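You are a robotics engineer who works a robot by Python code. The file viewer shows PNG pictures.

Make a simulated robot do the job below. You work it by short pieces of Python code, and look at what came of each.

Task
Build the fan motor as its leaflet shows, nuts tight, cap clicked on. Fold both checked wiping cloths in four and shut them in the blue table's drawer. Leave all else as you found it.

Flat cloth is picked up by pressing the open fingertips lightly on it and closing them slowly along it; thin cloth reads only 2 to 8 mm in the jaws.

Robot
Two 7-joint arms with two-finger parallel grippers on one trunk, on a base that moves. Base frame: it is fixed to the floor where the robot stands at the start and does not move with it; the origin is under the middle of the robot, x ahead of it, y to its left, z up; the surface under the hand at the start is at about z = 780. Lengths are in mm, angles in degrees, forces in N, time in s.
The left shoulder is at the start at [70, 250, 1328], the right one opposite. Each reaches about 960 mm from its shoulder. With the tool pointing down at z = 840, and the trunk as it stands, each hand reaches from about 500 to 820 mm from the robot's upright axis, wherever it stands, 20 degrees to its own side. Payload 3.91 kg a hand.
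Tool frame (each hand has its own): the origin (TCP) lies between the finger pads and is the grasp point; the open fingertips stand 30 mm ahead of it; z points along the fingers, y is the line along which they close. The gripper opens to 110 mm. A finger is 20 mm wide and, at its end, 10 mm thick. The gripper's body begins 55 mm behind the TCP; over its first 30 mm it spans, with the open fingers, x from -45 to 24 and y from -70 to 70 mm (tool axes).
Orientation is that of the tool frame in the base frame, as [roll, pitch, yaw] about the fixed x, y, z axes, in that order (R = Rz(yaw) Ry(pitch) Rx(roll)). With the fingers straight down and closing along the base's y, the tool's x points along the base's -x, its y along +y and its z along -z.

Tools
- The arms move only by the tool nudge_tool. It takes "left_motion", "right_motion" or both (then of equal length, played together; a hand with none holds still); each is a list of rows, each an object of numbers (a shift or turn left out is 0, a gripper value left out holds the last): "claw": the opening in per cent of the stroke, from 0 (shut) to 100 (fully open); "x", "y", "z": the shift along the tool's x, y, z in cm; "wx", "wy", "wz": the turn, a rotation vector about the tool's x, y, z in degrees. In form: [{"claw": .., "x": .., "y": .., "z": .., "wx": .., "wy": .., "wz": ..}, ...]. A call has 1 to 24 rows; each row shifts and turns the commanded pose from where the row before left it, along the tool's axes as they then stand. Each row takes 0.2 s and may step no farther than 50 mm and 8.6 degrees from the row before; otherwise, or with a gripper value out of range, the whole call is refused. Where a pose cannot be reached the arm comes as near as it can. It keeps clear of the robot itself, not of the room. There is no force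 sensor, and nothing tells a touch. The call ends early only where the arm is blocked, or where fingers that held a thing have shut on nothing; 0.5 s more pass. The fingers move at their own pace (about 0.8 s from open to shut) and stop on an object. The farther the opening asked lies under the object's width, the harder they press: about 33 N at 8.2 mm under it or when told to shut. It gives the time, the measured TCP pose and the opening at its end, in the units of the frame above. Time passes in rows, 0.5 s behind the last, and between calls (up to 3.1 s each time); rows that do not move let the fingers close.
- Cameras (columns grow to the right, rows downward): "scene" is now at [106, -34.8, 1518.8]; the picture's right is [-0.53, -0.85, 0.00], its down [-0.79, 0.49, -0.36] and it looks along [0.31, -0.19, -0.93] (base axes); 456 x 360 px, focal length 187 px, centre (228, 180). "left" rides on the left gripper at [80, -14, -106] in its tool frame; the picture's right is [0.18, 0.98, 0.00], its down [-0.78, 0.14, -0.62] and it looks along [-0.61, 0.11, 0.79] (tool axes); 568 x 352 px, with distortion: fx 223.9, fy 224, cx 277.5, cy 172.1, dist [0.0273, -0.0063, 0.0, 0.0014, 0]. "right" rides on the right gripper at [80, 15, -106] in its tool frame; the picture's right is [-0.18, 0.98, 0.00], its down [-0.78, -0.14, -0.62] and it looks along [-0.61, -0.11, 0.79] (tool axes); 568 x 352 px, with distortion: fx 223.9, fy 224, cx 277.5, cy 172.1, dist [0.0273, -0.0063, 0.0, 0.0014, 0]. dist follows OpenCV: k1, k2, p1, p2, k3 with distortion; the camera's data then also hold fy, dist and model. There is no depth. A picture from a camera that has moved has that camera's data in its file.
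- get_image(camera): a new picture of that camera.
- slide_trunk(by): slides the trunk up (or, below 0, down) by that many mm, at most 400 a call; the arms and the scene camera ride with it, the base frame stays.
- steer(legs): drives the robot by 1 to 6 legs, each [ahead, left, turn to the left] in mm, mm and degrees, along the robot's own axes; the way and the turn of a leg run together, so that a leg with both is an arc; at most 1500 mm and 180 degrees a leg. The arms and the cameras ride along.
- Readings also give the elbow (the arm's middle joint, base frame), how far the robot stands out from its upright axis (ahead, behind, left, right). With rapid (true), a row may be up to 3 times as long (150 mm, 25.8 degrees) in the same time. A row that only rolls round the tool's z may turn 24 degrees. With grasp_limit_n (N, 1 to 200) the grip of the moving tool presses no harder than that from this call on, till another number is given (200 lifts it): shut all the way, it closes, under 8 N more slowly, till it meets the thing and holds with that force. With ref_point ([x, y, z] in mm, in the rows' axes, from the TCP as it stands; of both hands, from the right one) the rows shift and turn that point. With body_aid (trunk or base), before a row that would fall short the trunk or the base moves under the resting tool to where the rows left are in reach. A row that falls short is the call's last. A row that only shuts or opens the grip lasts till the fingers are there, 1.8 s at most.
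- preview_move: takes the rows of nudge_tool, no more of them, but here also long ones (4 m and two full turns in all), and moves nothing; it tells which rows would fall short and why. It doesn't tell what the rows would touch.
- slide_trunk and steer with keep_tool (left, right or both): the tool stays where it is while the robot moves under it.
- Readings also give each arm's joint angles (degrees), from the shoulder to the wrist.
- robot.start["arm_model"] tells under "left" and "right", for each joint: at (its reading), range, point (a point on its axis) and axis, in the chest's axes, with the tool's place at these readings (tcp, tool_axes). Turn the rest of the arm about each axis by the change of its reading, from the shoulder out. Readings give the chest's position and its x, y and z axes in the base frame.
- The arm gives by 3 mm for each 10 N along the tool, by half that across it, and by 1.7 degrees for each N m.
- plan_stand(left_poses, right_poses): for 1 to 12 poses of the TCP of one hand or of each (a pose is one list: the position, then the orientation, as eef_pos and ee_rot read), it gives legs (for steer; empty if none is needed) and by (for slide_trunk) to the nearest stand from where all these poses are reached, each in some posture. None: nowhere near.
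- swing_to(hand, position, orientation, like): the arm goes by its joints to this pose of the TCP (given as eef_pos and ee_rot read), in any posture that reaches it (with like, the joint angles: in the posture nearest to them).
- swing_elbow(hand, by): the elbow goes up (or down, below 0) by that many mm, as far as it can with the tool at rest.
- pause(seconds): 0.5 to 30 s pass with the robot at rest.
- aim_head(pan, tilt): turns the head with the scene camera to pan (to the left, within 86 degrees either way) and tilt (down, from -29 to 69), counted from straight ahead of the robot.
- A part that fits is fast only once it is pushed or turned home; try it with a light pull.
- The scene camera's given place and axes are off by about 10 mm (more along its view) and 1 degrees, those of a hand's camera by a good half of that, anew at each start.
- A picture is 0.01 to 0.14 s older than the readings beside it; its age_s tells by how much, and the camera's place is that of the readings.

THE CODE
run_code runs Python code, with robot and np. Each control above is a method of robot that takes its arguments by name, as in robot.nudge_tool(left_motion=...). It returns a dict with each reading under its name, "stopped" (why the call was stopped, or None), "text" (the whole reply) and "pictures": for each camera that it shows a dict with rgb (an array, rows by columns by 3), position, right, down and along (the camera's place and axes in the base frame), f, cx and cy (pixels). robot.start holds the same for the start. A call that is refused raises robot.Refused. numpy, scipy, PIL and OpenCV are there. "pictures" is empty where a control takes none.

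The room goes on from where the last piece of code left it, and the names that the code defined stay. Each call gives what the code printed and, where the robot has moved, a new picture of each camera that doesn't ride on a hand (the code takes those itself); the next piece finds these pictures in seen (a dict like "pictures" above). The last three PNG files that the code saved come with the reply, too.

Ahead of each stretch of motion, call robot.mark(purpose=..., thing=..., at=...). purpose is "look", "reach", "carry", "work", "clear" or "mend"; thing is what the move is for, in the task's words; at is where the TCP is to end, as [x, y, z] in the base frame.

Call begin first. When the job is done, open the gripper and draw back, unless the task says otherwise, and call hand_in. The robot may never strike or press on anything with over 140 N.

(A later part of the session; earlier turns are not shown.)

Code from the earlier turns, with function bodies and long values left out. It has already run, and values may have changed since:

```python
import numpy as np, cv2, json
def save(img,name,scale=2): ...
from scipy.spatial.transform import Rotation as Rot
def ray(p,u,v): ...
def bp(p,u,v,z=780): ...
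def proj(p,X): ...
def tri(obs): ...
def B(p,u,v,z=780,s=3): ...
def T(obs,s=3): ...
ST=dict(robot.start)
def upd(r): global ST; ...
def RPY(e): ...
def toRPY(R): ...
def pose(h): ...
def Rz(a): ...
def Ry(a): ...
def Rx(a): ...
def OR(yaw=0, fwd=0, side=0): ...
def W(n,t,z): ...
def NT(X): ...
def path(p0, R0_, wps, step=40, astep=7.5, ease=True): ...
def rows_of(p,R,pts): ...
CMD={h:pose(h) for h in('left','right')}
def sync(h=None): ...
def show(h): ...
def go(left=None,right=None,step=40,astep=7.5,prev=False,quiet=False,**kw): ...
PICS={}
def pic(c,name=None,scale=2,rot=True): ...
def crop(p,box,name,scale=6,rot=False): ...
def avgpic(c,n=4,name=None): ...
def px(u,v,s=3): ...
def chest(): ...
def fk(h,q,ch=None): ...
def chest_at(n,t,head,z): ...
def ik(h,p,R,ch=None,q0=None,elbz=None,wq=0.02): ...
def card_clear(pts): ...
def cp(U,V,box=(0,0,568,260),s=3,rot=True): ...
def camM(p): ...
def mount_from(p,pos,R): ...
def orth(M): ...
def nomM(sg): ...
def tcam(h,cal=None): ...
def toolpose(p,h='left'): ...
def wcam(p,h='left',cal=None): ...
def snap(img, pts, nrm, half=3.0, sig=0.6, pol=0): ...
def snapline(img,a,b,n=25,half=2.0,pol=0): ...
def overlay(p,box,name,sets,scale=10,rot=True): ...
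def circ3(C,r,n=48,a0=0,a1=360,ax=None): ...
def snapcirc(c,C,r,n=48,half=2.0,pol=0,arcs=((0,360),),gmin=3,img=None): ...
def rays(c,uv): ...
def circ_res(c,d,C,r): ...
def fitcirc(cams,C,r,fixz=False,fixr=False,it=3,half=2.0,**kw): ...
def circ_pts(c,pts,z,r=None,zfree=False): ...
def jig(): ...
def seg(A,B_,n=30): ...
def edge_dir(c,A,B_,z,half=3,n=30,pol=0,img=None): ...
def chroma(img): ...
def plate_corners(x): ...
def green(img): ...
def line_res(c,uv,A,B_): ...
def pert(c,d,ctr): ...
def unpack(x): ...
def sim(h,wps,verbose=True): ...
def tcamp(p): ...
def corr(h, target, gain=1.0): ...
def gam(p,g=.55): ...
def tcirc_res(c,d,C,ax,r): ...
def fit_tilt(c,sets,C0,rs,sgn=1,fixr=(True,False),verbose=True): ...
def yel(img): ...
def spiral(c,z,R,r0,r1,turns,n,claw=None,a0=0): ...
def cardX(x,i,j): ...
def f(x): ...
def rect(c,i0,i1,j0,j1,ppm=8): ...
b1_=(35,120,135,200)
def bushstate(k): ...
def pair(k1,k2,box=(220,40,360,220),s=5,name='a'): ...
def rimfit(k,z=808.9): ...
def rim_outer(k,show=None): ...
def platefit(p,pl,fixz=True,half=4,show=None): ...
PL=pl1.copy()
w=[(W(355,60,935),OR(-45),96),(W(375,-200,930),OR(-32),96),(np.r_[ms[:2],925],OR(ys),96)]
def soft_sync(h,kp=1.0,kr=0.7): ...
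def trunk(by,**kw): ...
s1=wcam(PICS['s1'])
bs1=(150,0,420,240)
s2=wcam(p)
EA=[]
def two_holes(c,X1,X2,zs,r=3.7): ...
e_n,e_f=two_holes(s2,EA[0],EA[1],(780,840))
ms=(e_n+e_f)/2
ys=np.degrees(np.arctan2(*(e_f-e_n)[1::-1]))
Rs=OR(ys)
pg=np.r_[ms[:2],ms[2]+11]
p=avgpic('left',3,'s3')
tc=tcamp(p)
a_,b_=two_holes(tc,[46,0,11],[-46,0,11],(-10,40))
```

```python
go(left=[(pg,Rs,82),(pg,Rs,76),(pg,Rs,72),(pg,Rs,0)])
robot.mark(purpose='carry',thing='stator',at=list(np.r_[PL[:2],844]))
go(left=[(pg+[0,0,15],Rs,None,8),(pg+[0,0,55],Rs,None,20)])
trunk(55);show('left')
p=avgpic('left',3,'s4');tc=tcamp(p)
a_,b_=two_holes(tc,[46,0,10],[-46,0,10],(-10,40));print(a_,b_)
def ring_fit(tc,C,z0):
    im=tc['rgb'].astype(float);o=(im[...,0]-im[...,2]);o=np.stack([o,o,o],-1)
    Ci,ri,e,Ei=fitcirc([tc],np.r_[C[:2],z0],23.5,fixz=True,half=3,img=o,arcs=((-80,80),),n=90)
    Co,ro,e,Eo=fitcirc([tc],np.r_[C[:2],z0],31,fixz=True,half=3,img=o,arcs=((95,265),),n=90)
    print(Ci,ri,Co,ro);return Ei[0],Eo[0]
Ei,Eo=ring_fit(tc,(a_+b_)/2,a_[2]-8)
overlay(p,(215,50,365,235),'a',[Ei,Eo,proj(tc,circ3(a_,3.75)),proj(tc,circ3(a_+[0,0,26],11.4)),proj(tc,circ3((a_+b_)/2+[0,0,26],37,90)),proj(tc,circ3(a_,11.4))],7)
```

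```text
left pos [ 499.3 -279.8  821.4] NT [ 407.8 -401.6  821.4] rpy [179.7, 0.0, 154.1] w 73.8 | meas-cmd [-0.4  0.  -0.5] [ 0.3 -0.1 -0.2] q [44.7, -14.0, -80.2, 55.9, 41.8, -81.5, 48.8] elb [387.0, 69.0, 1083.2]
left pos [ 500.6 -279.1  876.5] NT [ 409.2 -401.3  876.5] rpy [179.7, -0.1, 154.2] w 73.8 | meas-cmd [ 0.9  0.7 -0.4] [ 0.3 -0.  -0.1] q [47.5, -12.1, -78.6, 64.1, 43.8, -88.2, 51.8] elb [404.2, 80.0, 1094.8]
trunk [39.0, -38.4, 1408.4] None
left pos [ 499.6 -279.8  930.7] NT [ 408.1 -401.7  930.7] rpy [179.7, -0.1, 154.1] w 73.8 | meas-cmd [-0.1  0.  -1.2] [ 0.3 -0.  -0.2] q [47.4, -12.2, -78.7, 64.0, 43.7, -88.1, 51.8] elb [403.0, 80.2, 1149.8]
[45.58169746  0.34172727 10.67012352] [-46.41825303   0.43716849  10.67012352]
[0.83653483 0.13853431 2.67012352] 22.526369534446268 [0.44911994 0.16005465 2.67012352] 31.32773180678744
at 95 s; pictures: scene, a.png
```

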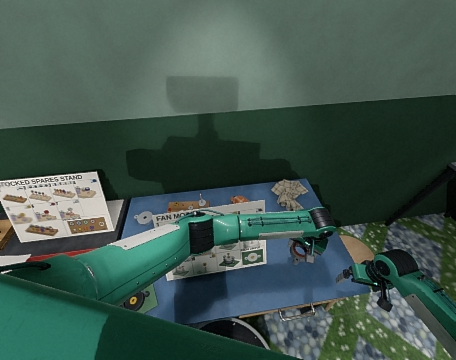

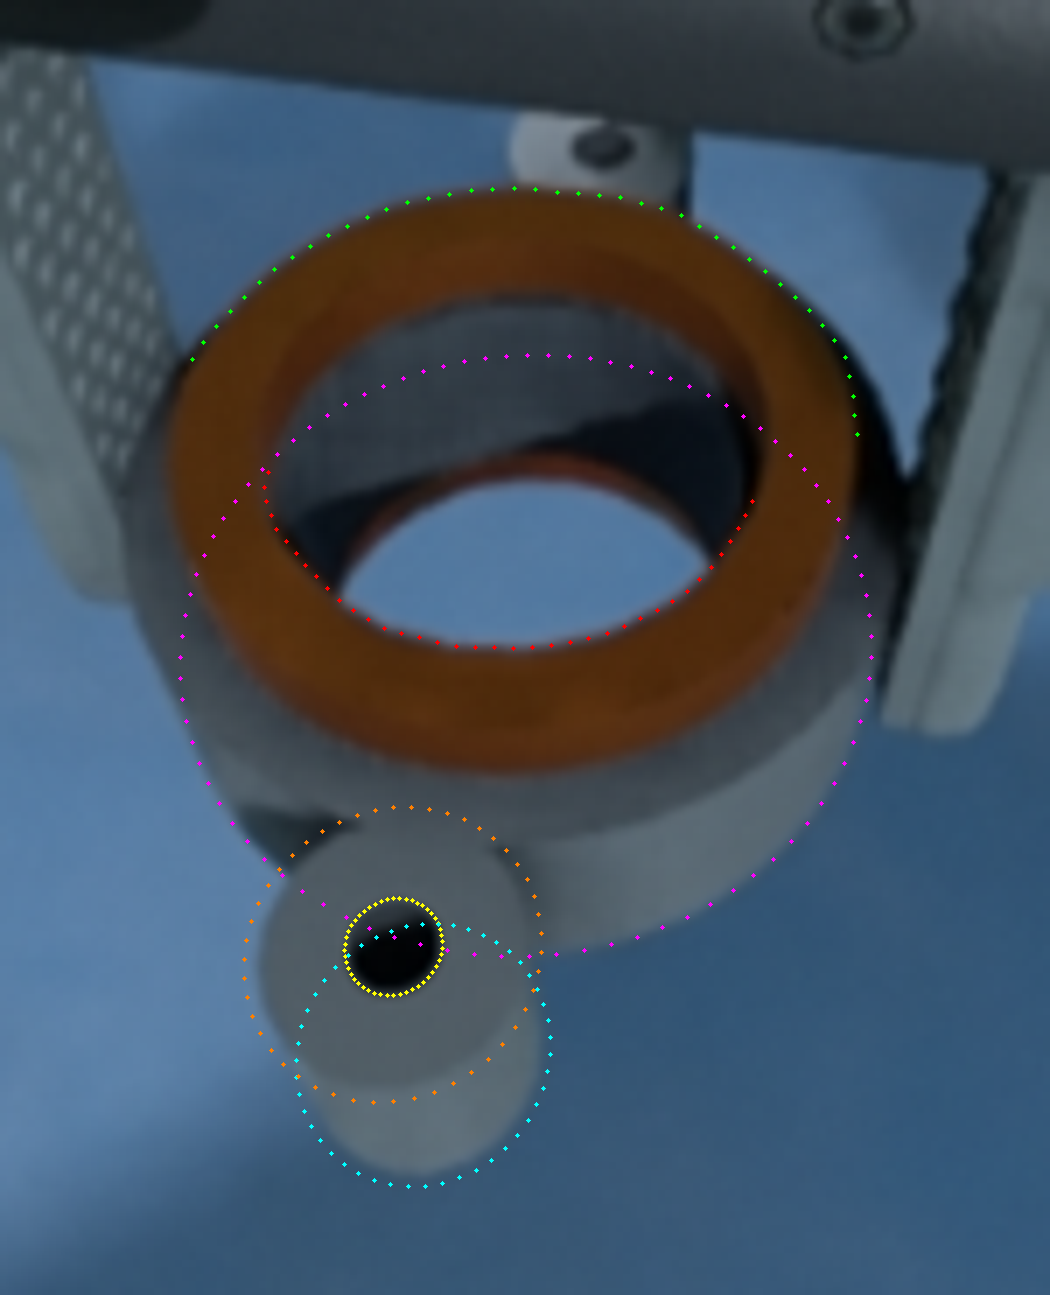

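```python
CTR=W(349.2,247.0,0);Rj=OR(PL[3])
offs=np.array([-0.3,0.3,0]);ph=CTR-Rj@offs
w=[(W(375,-200,938),OR(-35),None),(W(352,60,938),OR(-48),None),(np.r_[ph[:2],936],Rj,None),(np.r_[ph[:2],920],Rj,None,10)]
go(left=w,step=42)
p=avgpic('left',3,'s5');tc=tcamp(p)
a_,b_=two_holes(tc,[46,0,10],[-46,0,10],(-10,40));print(a_,b_)
pl2=platefit(p,PL);c=wcam(p);pos,R=toolpose(p)
def studs(pl):
    m=pl[:3]+W(-0.4,0.2,0);u=np.array([np.cos(np.radians(pl[3])),np.sin(np.radians(pl[3])),0])
    return np.r_[(m-46*u)[:2],874.8],np.r_[(m+46*u)[:2],874.8]
SA,SB=studs(pl2)
print('ears',NT(pos+R@(a_+[0,0,26])),NT(pos+R@(b_+[0,0,26])),'studs',NT(SA),NT(SB))
overlay(p,(215,20,365,235),'a',[proj(c,circ3(SA,3)),proj(c,circ3(np.r_[SA[:2],796.5],3))],6)
```

```text
left pos [271.9 332.1 920.2] NT [349.9 248.6 920.2] rpy [-179.8, -0.2, 125.9] w 73.8 | meas-cmd [0.7 1.6 0.2] [0.  0.3 0.1] q [27.0, 83.9, -93.0, 131.7, 31.3, -52.1, 20.7] elb [188.1, 600.2, 1352.9]
[45.65781502  0.18098261 10.55086912] [-46.34185264   0.42826826  10.55086912]
plate [349.5 247.  788.5] yaw -54.28 rms 0.12 [(0, 46), (1, 37), (2, 8), (3, 24)]
ears [333.6 291.6 883.8] [366.2 205.6 883.3] studs [333.  290.3 874.8] [365.1 204.  874.8]
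at 100 s; pictures: scene, a.png
```

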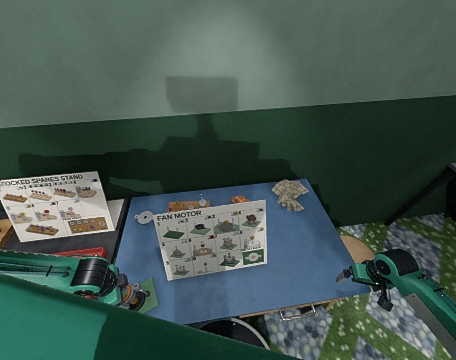

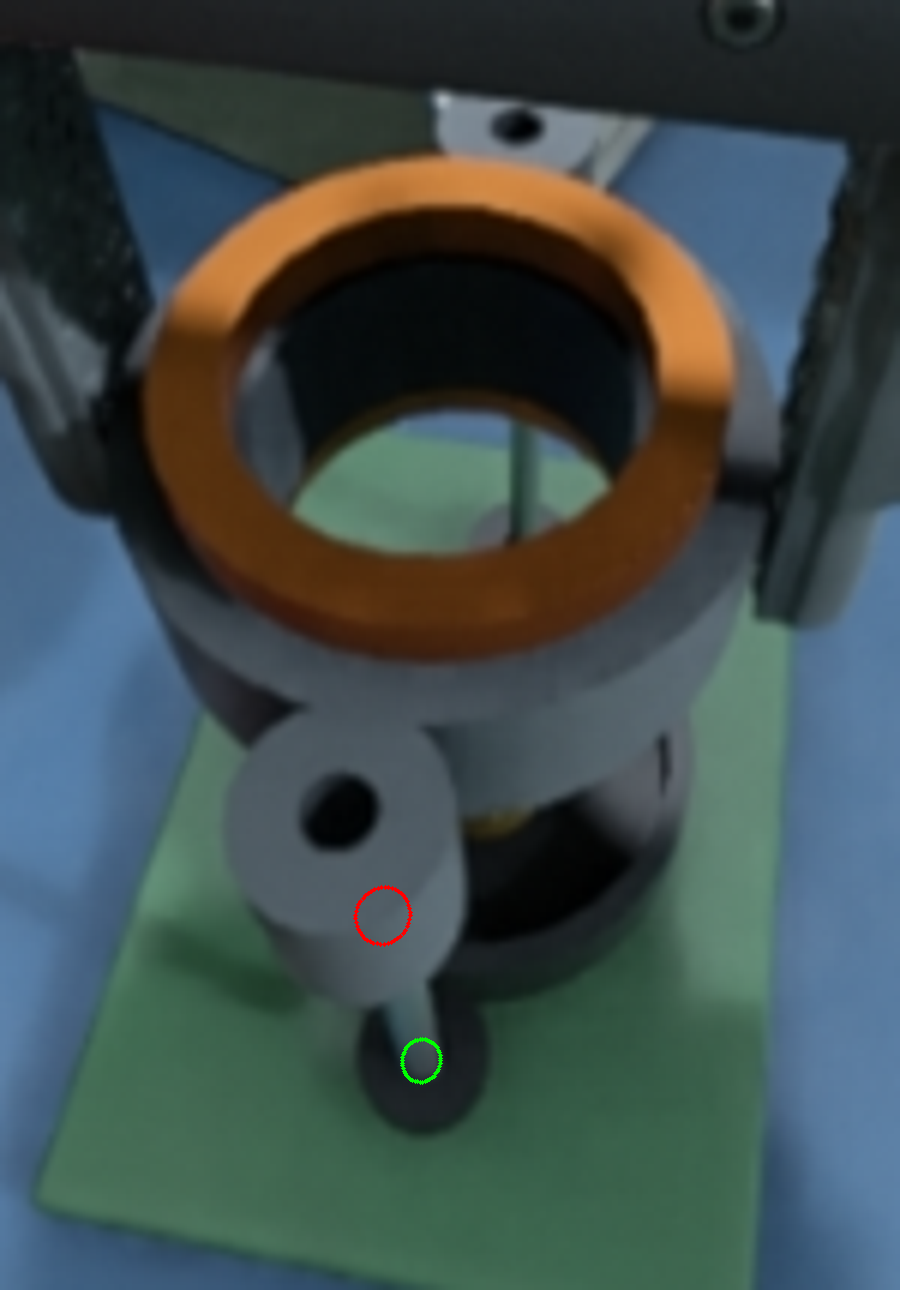

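```python
dxy=((SA+SB)/2-(pos+R@((a_+b_)/2+[0,0,26])))[:2]
pc=CMD['left'][0];xy=pc[:2]+dxy;Rj=OR(-54.35)
go(left=[(np.r_[xy,915],Rj,None),(np.r_[xy,915],Rj,None),(np.r_[xy,903],Rj,None,3)])
p=avgpic('left',2,'s6');tc=tcamp(p);print(two_holes(tc,[46,0,10],[-46,0,10],(-10,40)))
e=pose('left')[0]-CMD['left'][0]
if e[2]<1.5:
    go(left=[(np.r_[xy,865],Rj,None,10)])
    p=avgpic('left',2,'s7')
crop(p,(215,20,365,235),'a',6,True)
```

```text
left pos [272.  330.1 903.8] NT [349.5 246.6 903.8] rpy [-179.8, -0.2, 125.9] w 73.8 | meas-cmd [1.2 1.2 0.8] [0.  0.3 0.3] q [26.1, 81.8, -93.2, 129.4, 30.0, -51.5, 21.6] elb [193.2, 596.9, 1339.1]
(array([45.6530371 ,  0.18517951, 10.55150611]), array([-46.34666414,   0.41964068,  10.55150611]))
left pos [272.  330.1 865. ] NT [349.5 246.6 865. ] rpy [-179.8, -0.2, 125.9] w 73.8 | meas-cmd [1.2 1.2 0. ] [0.  0.3 0.3] q [27.4, 77.5, -97.3, 123.7, 27.5, -49.0, 23.7] elb [206.1, 589.0, 1312.9]
at 102 s; pictures: scene, a.png
```

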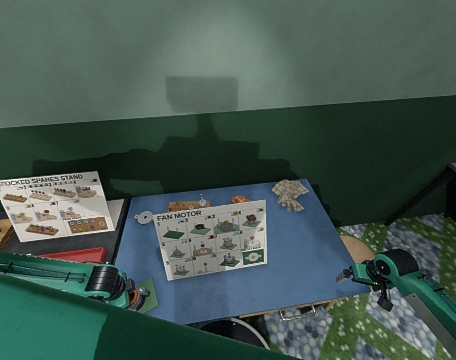

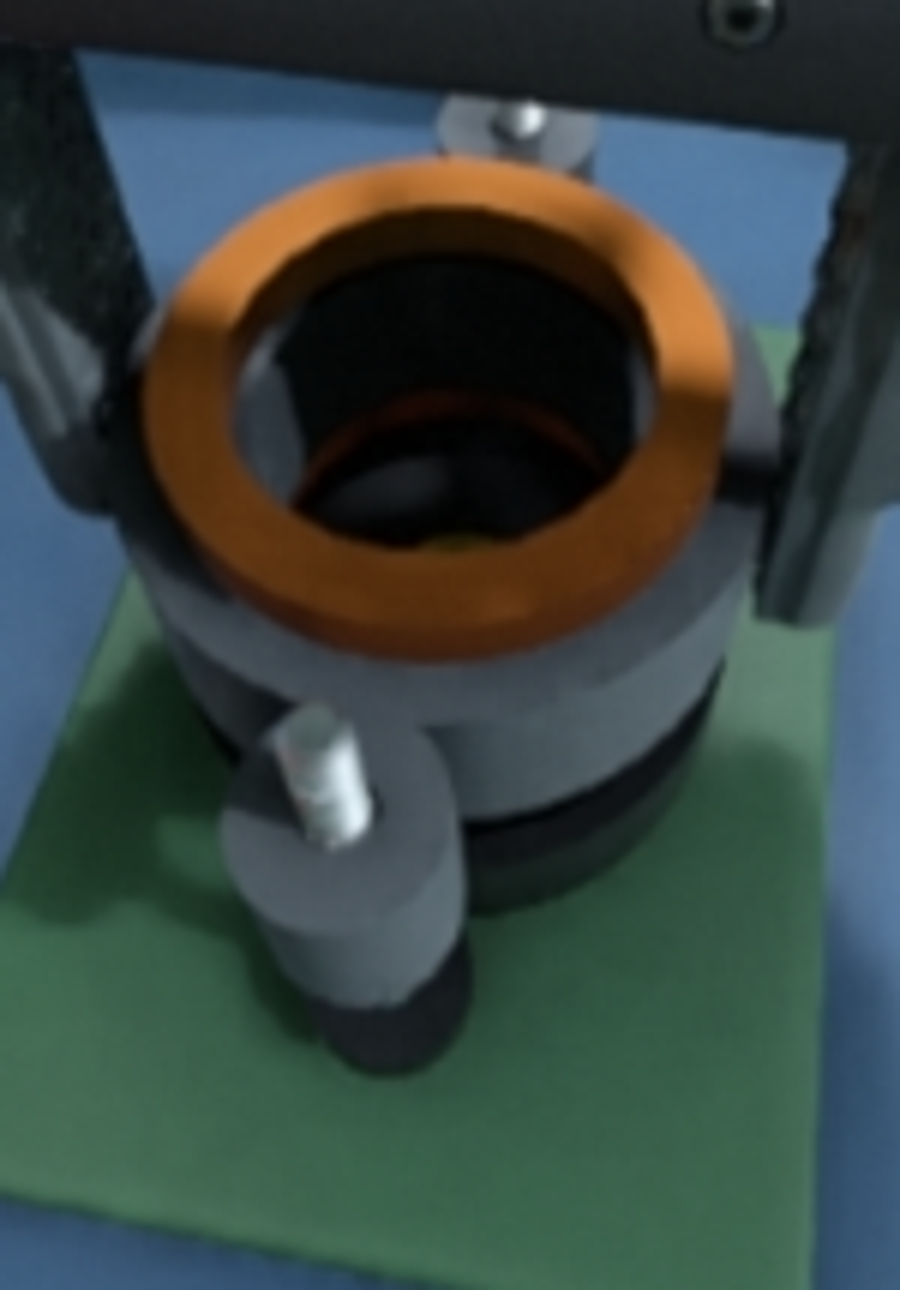

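```python
go(left=[(np.r_[xy,856],Rj,None,5),(np.r_[xy,842.5],Rj,None,3.5)])
p=avgpic('left',2,'s8');crop(p,(215,20,365,235),'a',6,True)
```

```text
left pos [271.9 329.7 847.1] NT [349.3 246.3 847.1] rpy [179.8, -0.3, 125.8] w 73.8 | meas-cmd [1.1 0.8 4.6] [0.4 0.  0.1] q [26.2, 75.3, -97.3, 120.8, 26.2, -48.2, 24.5] elb [209.9, 584.1, 1299.0]
at 104 s; pictures: scene, a.png
```

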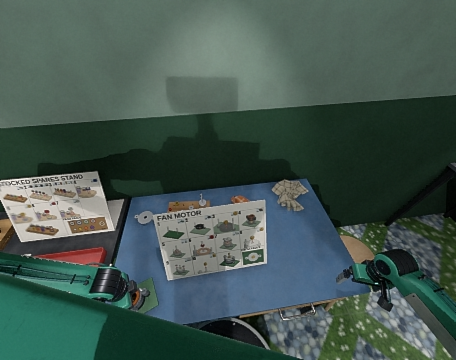

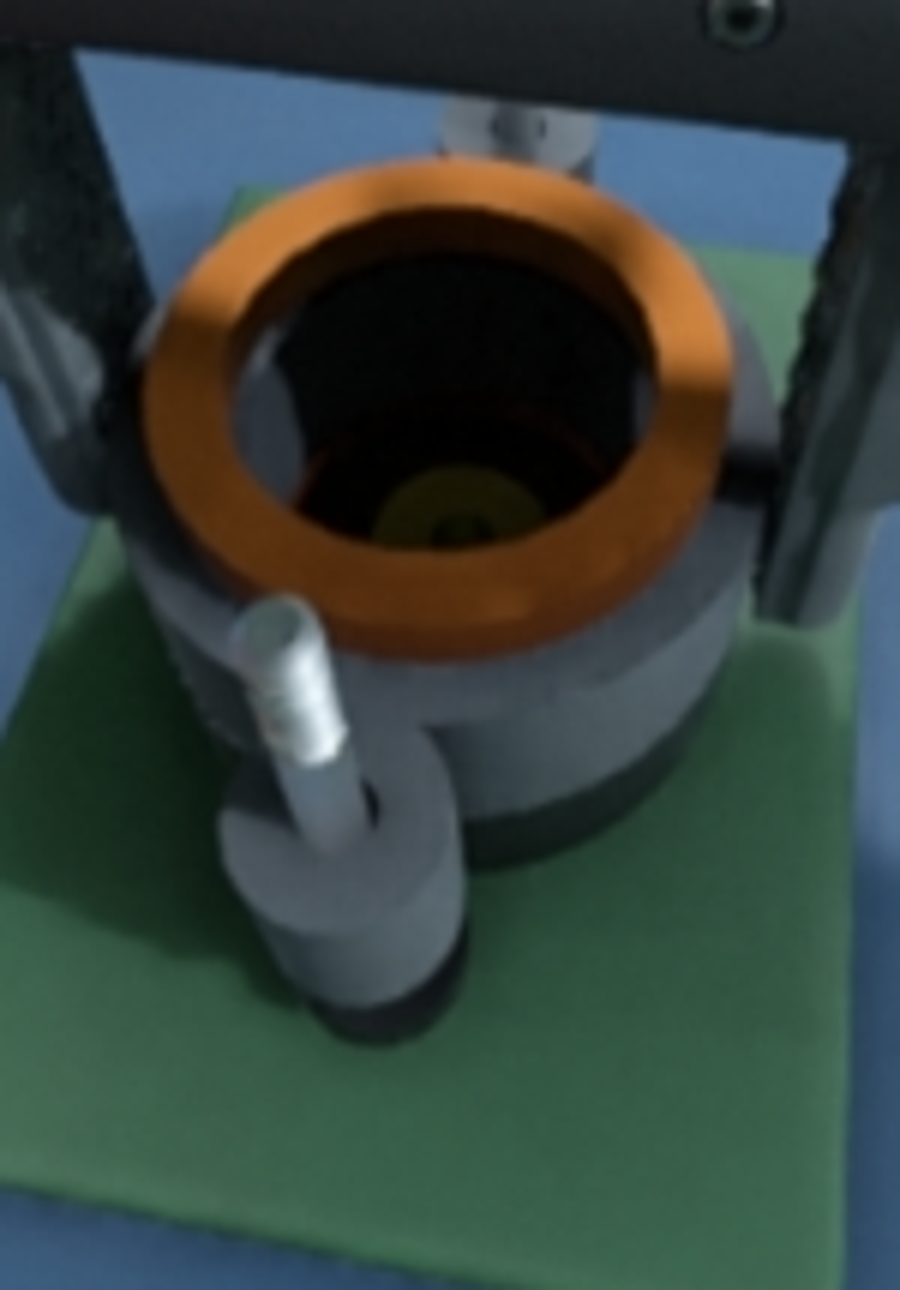

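```python
robot.mark(purpose='clear',thing='stator',at=list(np.r_[xy,925]))
go(left=[(np.r_[xy,846],Rj,80),(np.r_[xy,847],Rj,88),(np.r_[xy,847],Rj,88)])
p=avgpic('left',3,'s9')
go(left=[(np.r_[xy,925],Rj,88,28)])
p=avgpic('left',3,'s10')
c1,c2=wcam(PICS['s9']),wcam(PICS['s10'])
def orange(img):
    im=img.astype(float);o=(im[...,0]-im[...,2])/(im.sum(-1)+30)*400;return np.stack([o,o,o],-1)
for c in(c1,c2):
    cc=dict(c,rgb=orange(c['rgb']))
    C,r,e,E=fitcirc([cc],np.r_[CTR[:2],843.5],31.3,fixz=True,half=3,arcs=((-54-80,-54+80),),n=90);print(NT(C),r,e)
C,r,e,E=fitcirc([dict(c,rgb=orange(c['rgb'])) for c in(c1,c2)],np.r_[CTR[:2],843.5],31.3,half=3,arcs=((-54-80,-54+80),),n=90);print('coil top',NT(C),r,e)
C,r,e,E=fitcirc([c2],np.r_[CTR[:2],805],4,fixz=True,half=3,gmin=1.5);print('bush',NT(C),r,e)
PL=platefit(PICS['s10'],pl2)
pair('s9','s10',(220,20,360,230))
```

```text
left pos [271.8 329.5 847.1] NT [349.1 246.1 847.1] rpy [-179.9, 0.1, 125.8] w 87.8 | meas-cmd [1.  0.6 0.1] [-0.1  0.   0.1] q [26.1, 75.5, -97.3, 120.9, 26.2, -47.6, 24.4] elb [209.9, 585.1, 1300.0]
left pos [271.5 329.6 925.5] NT [348.8 246.3 925.5] rpy [-179.9, 0.1, 125.9] w 87.8 | meas-cmd [0.7 0.7 0.5] [-0.1  0.   0.2] q [28.8, 84.4, -94.6, 132.6, 31.2, -52.2, 21.1] elb [188.2, 601.2, 1356.1]
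[350.  246.3 843.5] 31.69888618987923 0.4913840754367033
[350.1 245.4 843.5] 31.204154596590726 0.25283912872311537
coil top [350.2 245.7 843.1] 31.561742833339125 0.4069765395163514
bush [349.1 245.2 805. ] 3.790678795927038 0.10392685594899069
plate [349.4 246.7 788.5] yaw -54.25 rms 0.13 [(0, 43), (1, 46), (2, 34), (3, 38)]
at 106 s; pictures: scene, a.png
```

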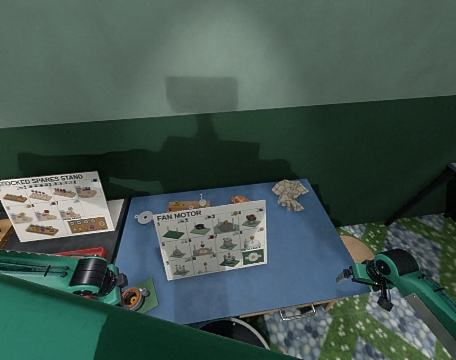

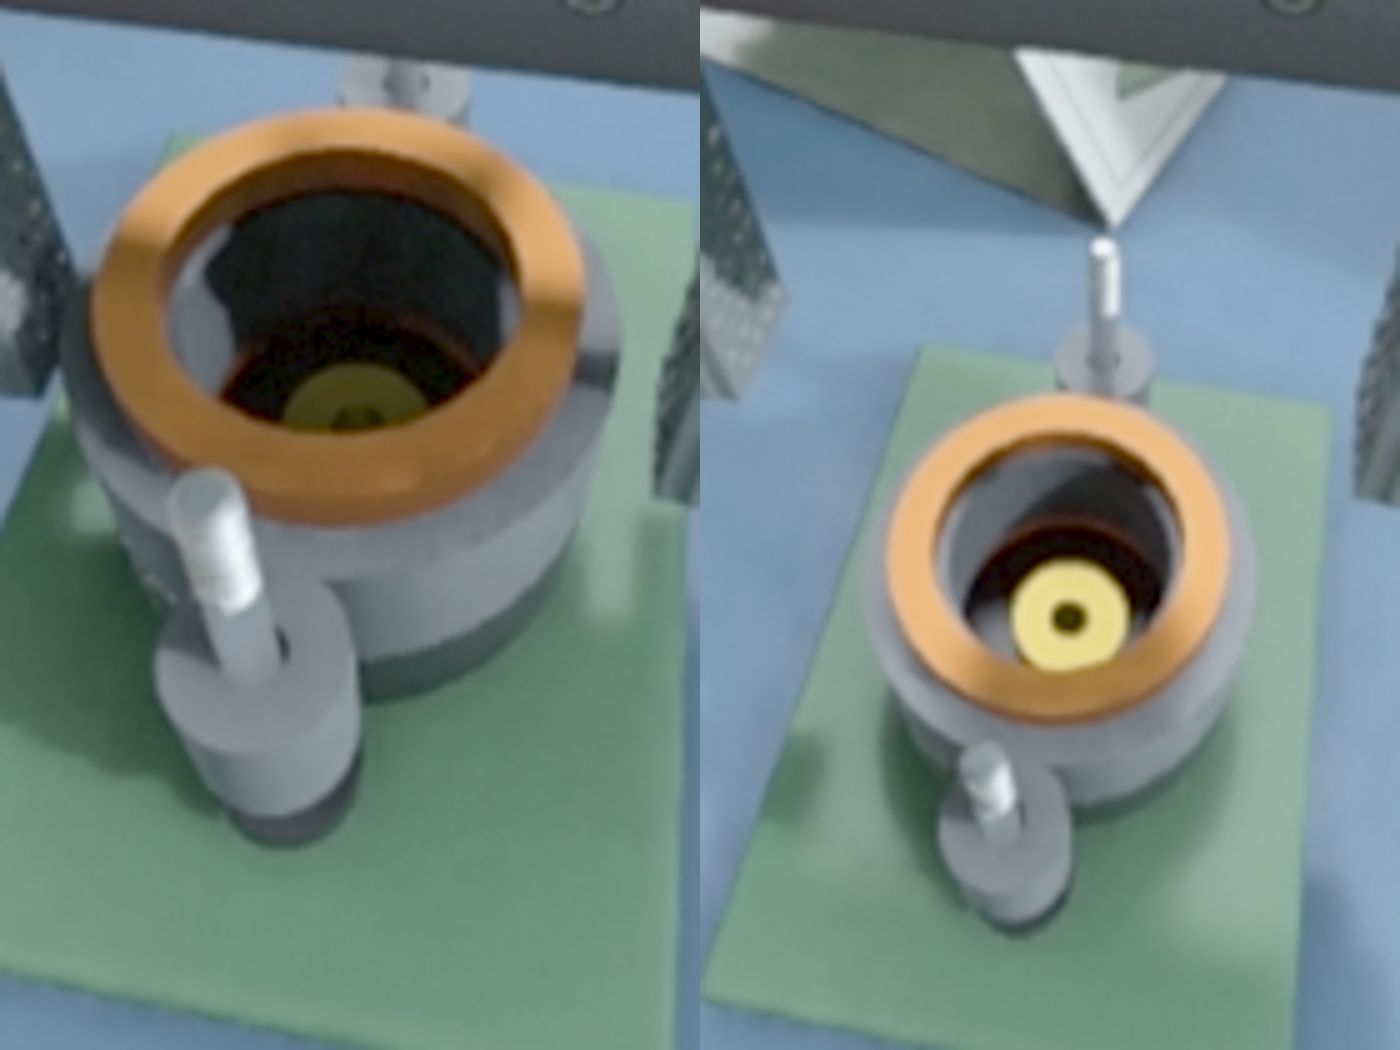

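```python
BUSH=W(349.1,245.2,805)
soft_sync('left',1,.5)
Rk=OR(-54.3)
w=[(W(540,255,945),Rk,40),(W(690,220,950),Rk,30),(W(740,110,950),Rk,30),(W(742,-5,945),Rk,30)]
sim('left',w+[(W(745,-28,875),Rk,30)])
r=go(left=w+[(W(745,-28,875),Rk,30)],prev=True)
```

```text
end q [ 56.  29. -82.  58.  69. -68. -18.] err 0.0 elbow [ 520.4  227.9 1211.1] min card clearance 110
18 rows: every row is in reach
at 106 s; pictures: scene
```

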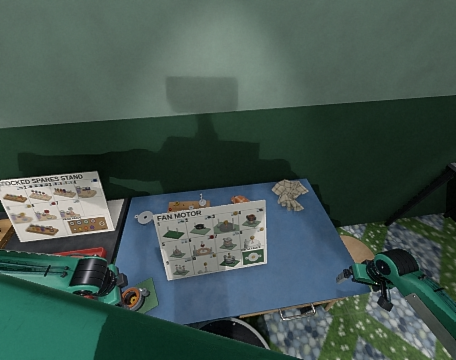

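```python
robot.mark(purpose='reach',thing='rotor',at=list(W(745,-28,875)))
w=[(W(540,255,945),Rk,40),(W(690,220,950),Rk,32),(W(738,110,945),Rk,32),(W(738,-8,935),Rk,32)]
go(left=w,step=45);print(card_clear(fk('left',ST['left_joint angles'])[2]))
p=avgpic('left',3,'r1');crop(p,(150,0,420,240),'a',5,True)
```

```text
left pos [713.3 185.1 933.7] NT [736.9  -9.7 933.7] rpy [180.0, -0.1, 125.6] w 31.5 | meas-cmd [-0.7 -1.9 -1.3] [ 0.1  0.1 -0.1] q [58.9, 36.2, -80.6, 71.3, 68.9, -73.4, -13.3] elb [432.0, 403.2, 1238.9]
147.1538310748313
at 110 s; pictures: scene, a.png
```

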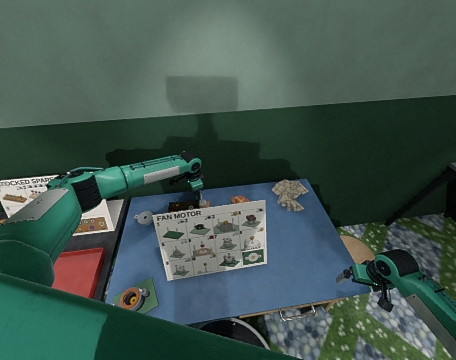

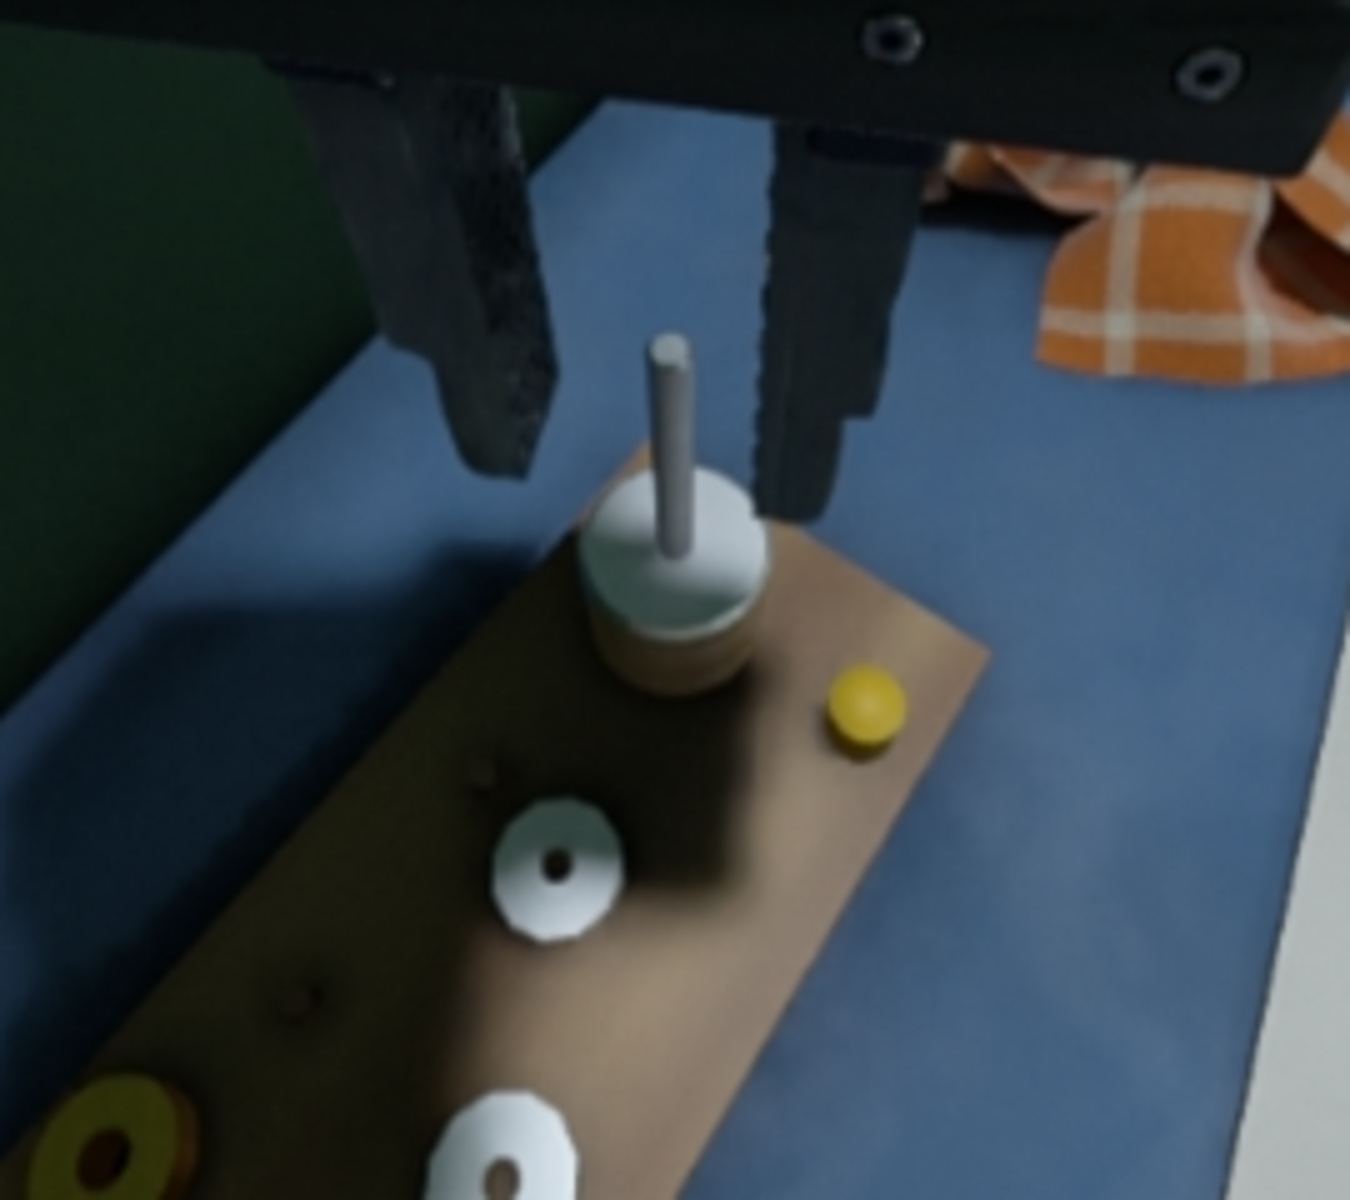

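```python
r1=wcam(PICS['r1'])
C,r,e,E=fitcirc([r1],bp(r1,*cp(674,548,bs1,5),829.4),19.3,fixz=True,half=3);print(NT(C),r,e)
X,res=tri([(r1,*cp(669,349,bs1,5)),(wcam(PICS['rb1']),*cp(1040,155,b1_,12))]);print('tip',NT(X),res)
d=ray(r1,*cp(669,349,bs1,5));c=r1['position'];s_=((C-c)[:2]@d[:2])/(d[:2]@d[:2]);print('tip',NT(c+s_*d))
for n,uv,uv2 in(('cap',(867,702),(1070,506)),('nutB',(556,865),(970,445)),('nutA',(503,1178),(905,476)),('bushA',(105,1158),(859,391)),('r3',(990,652),(1119,543))):
    X,res=tri([(r1,*cp(*uv,bs1,5)),(wcam(PICS['over1']),*cp(*uv2))]);print(n,NT(X),res)
soft_sync('left',1,.3)
pg=np.r_[C[:2],875]
go(left=[(np.r_[C[:2],915],Rk,26,20),(pg,Rk,22,20)]);print(card_clear(fk('left',ST['left_joint angles'])[2]))
p=avgpic('left',3,'r2');tc=tcamp(p)
C2,r,e,E=fitcirc([tc],[0,0,45.6],19.3,fixz=True,half=3,arcs=((-60,60),));print(C2,r,e)
overlay(p,(230,80,350,240),'a',[E[0],proj(tc,circ3([0,0,45.6],4)),proj(tc,circ3([0,0,-21.6],4)),proj(tc,circ3([0,0,45.6],20))],8)
```

```text
[745.8 -27.6 829.4] 19.772838809810676 0.5003899514158766
tip [747.5 -31.  894.5] [array([-0.,  0.]), array([0., 0.])]
tip [745.4 -27.9 899.5]
cap [698.2 -25.9 808.8] [array([ 0.1, -0.5]), array([-0.3,  0.1])]
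nutB [736.3  33.2 811. ] [array([ 0.4, -0.5]), array([-0.3, -0. ])]
nutA [717.3  76.4 805.7] [array([ 0.6, -0.5]), array([-0.3, -0.2])]
bushA [776.7 107.  807.1] [array([ 0.5, -0. ]), array([-0.1, -0.2])]
r3 [679.8 -55.5 796.5] [array([ 0. , -0.2]), array([-0.1,  0.1])]
left pos [727.  170.7 875.6] NT [746.3 -27.2 875.6] rpy [-179.9, -0.2, 125.6] w 21.5 | meas-cmd [0.3 0.5 0.6] [ 0.1  0.2 -0.1] q [56.5, 29.4, -81.9, 59.2, 68.8, -68.1, -17.5] elb [440.9, 361.0, 1213.0]
112.10566444207899
[-1.12503415 -0.29874313 45.6       ] 20.521291748466894 0.21172235174151932
at 111 s; pictures: scene, a.png
```

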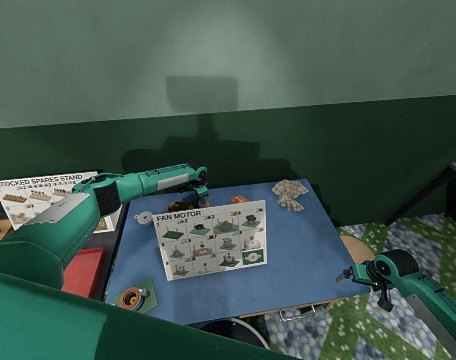

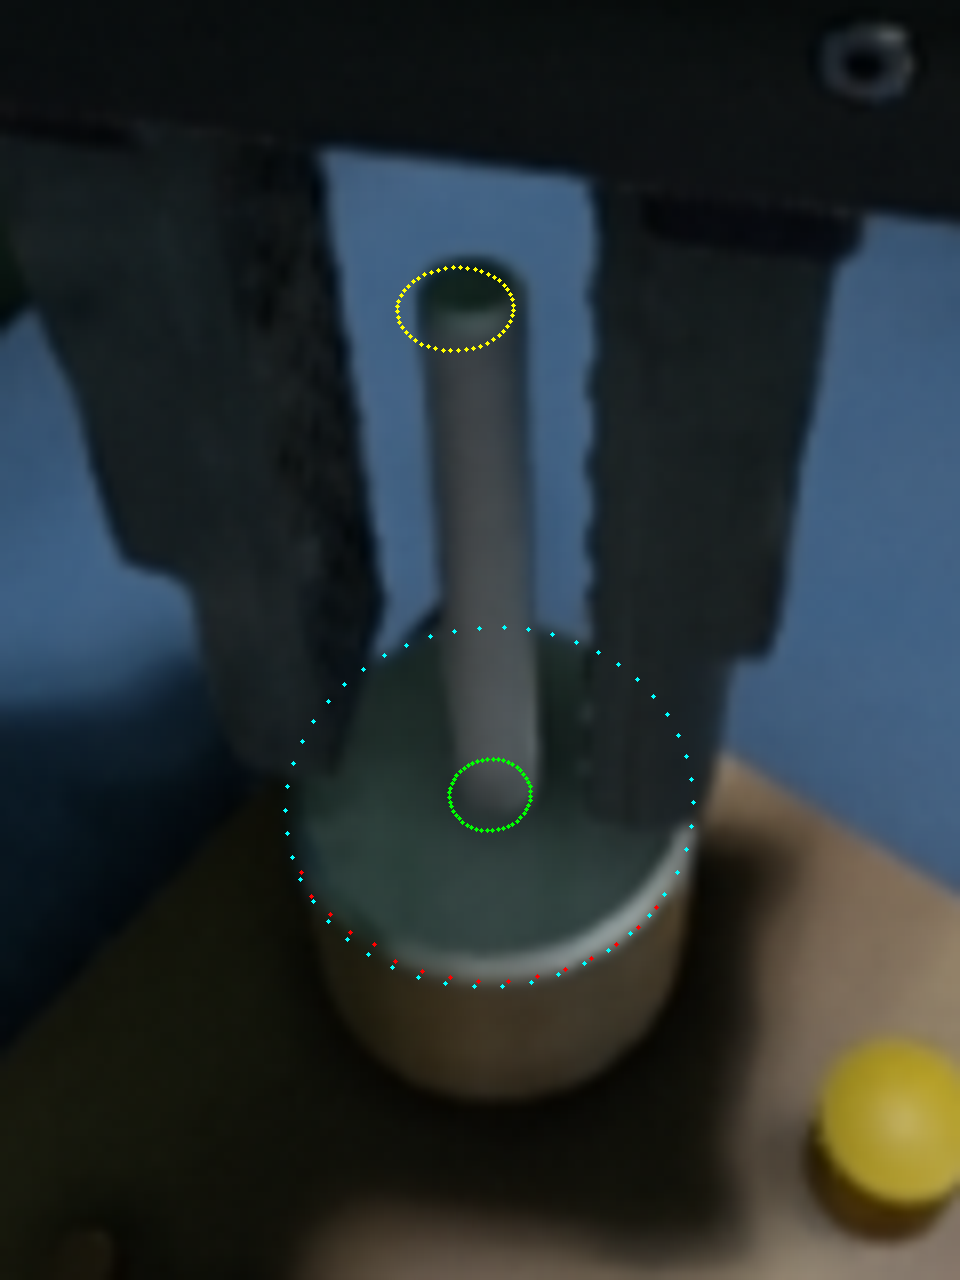

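```python
pg=pg+Rk@np.array([-0.7,-0.6,0])
go(left=[(pg,Rk,16),(pg,Rk,12),(pg,Rk,0),(pg,Rk,0)])
robot.mark(purpose='carry',thing='rotor',at=list(np.r_[BUSH[:2],884]))
go(left=[(pg+[0,0,24],Rk,None,8),(pg+[0,0,70],Rk,None,23)])
p=avgpic('left',4,'r3');tc=tcamp(p)
overlay(gam(p),(230,60,350,240),'a',[proj(tc,circ3([0,0,45.6],4)),proj(tc,circ3([0,0,-21.6],4)),proj(tc,circ3([0,0,47],20)),proj(tc,circ3([0,0,78],20))],7)
```

```text
left pos [726.7 170.  875.7] NT [745.8 -27.8 875.7] rpy [179.6, -0.1, 125.6] w 7.5 | meas-cmd [0.1 0.7 0.7] [ 0.3 -0.3 -0.1] q [56.5, 29.5, -82.0, 59.6, 68.2, -67.8, -16.9] elb [440.9, 361.0, 1213.0]
left pos [726.1 170.4 945.6] NT [745.3 -27.2 945.6] rpy [179.8, -0.1, 125.6] w 7.5 | meas-cmd [-0.5  1.1  0.6] [ 0.2 -0.1 -0.1] q [61.0, 34.3, -81.6, 69.6, 69.9, -74.1, -12.9] elb [443.8, 390.0, 1245.0]
at 114 s; pictures: scene, a.png
```

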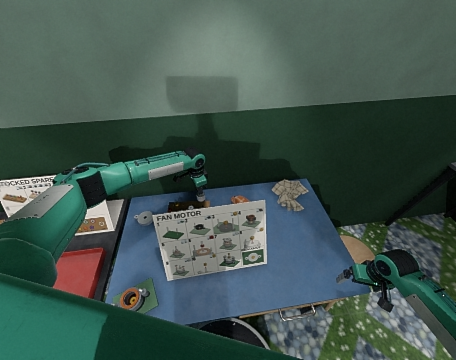

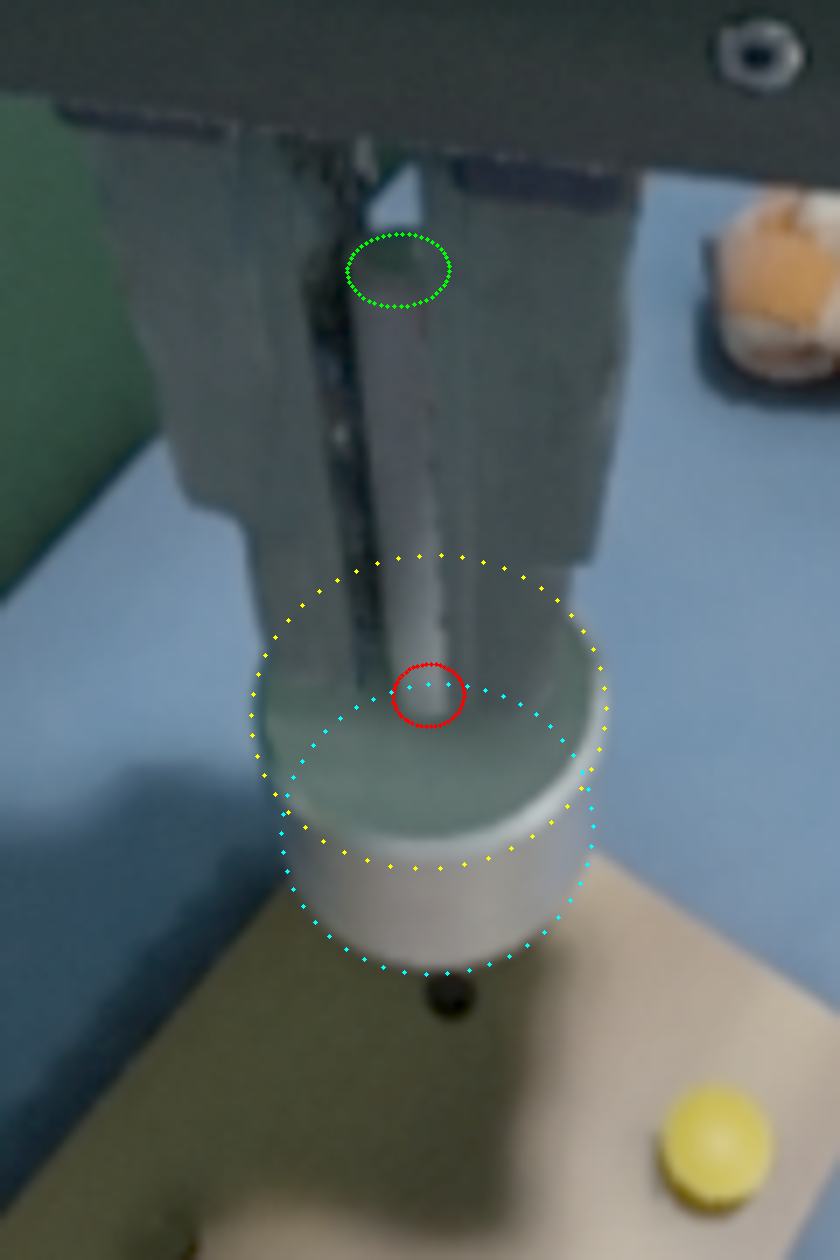

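```python
ph=BUSH-Rk@np.array([-0.7,0,0])
w=[(W(738,110,952),Rk,None),(W(690,220,952),Rk,None),(W(455,284,950),Rk,None),(np.r_[ph[:2],948],Rk,None,30)]
go(left=w,step=42)
p=avgpic('left',4,'r4');tc=tcamp(p);c=wcam(p)
PL=platefit(p,PL)
overlay(gam(p),(220,30,360,240),'a',[proj(tc,circ3([0,0,45.6],4)),proj(tc,circ3([0,0,45.6],18.5)),proj(tc,circ3([0,0,47],20)),proj(tc,circ3([0,0,78],20)),proj(c,circ3(W(350.1,245.6,843.3),31.3)),proj(c,circ3(W(350.1,245.6,843.3),22.6))],7)
```

```text
left pos [272.2 331.6 948.8] NT [350.1 248.  948.8] rpy [-179.9, 0.0, 125.6] w 7.5 | meas-cmd [0.6 2.4 0.8] [-0.1  0.1 -0.1] q [27.9, 87.2, -91.6, 135.6, 33.5, -53.4, 19.1] elb [179.0, 604.0, 1373.9]
plate [349.8 246.8 788.5] yaw -54.32 rms 0.10 [(0, 45), (1, 46), (2, 15), (3, 37)]
at 119 s; pictures: scene, a.png
```

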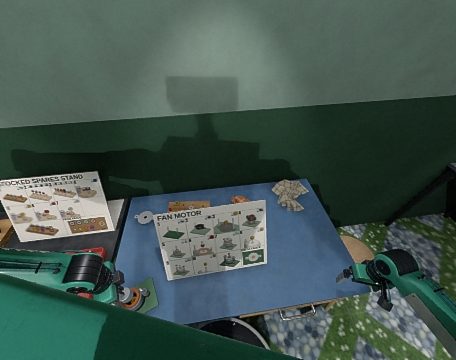

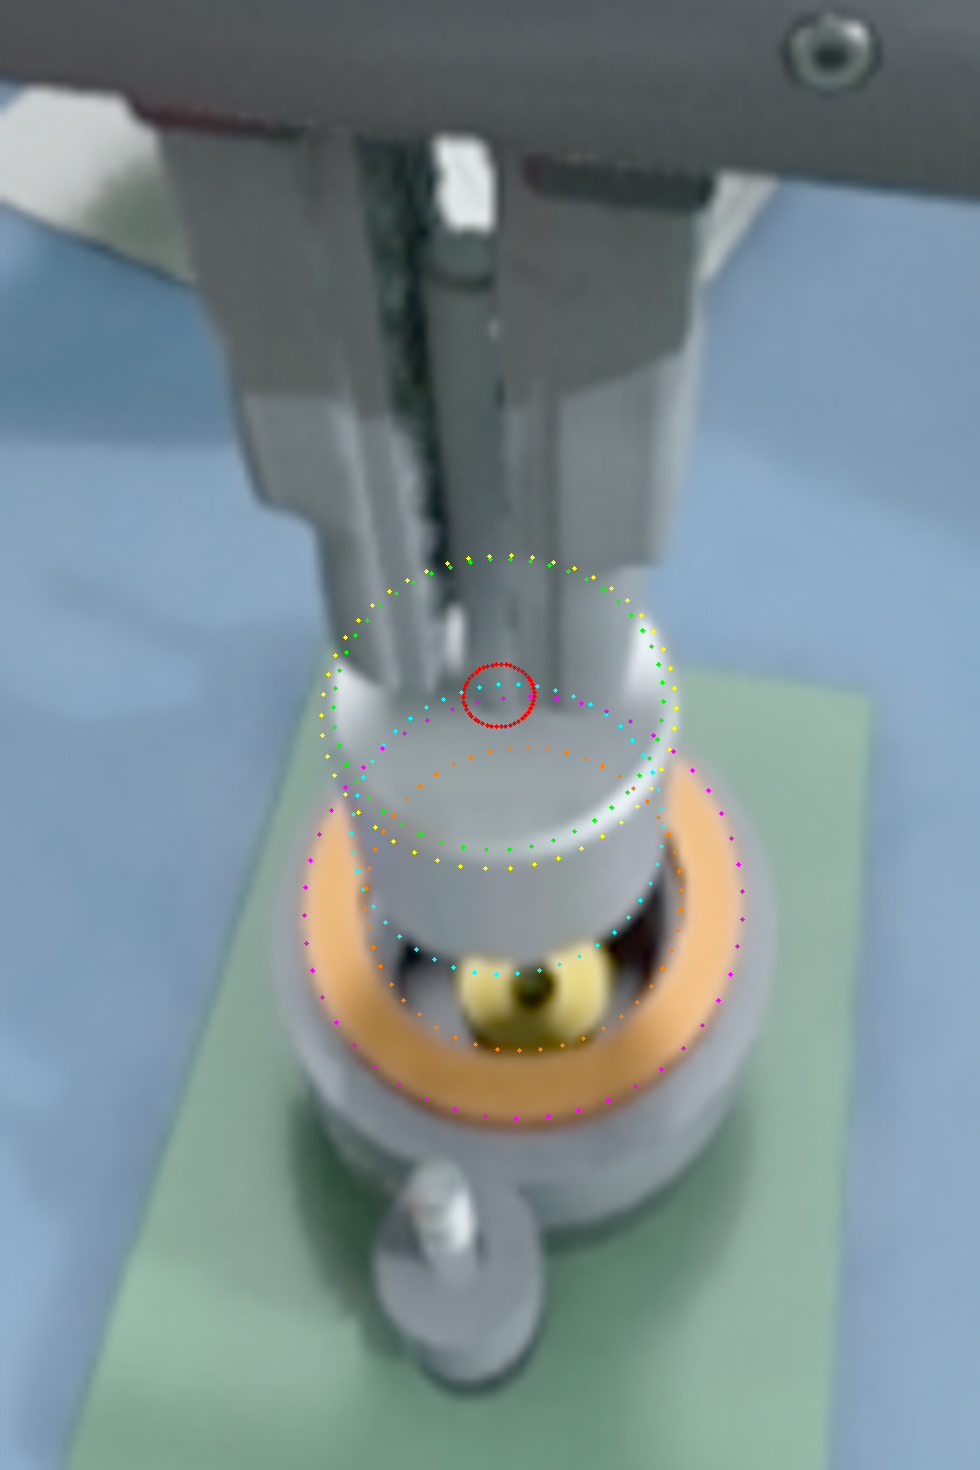

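```python
C,r,e,E=fitcirc([c],bp(c,*cp(533,987,(220,30,360,240),7),805),3.9,fixz=True,half=2,gmin=3);print('bush',NT(C),r,e)
pos,R=toolpose(p);tgt=(C+BUSH)/2*1;tip=pos+R@np.array([-1.0,0,93]);print('tip',NT(tip),'target',NT(tgt))
xy=CMD['left'][0][:2]+(tgt-tip)[:2]
go(left=[(np.r_[xy,935],Rk,None,13),(np.r_[xy,905],Rk,None,8)])
p=avgpic('left',3,'r5');pos,R=toolpose(p);print('tip',NT(pos+R@np.array([-1.0,0,93])))
crop(gam(p),(220,60,360,240),'a',7,True)
```

```text
bush [349.2 245.6 805. ] 3.8121988623935255 0.14526696524727561
tip [350.6 247.3 855.7] target [349.2 245.4 805. ]
left pos [271.3 329.7 905.8] NT [348.7 246.4 905.8] rpy [180.0, -0.2, 125.6] w 7.5 | meas-cmd [0.6 2.7 0.8] [ 0.2  0.1 -0.1] q [30.6, 82.0, -98.0, 129.9, 29.4, -51.5, 22.4] elb [196.1, 597.0, 1341.9]
tip [348.7 246.  812.7]
at 120 s; pictures: scene, a.png
```

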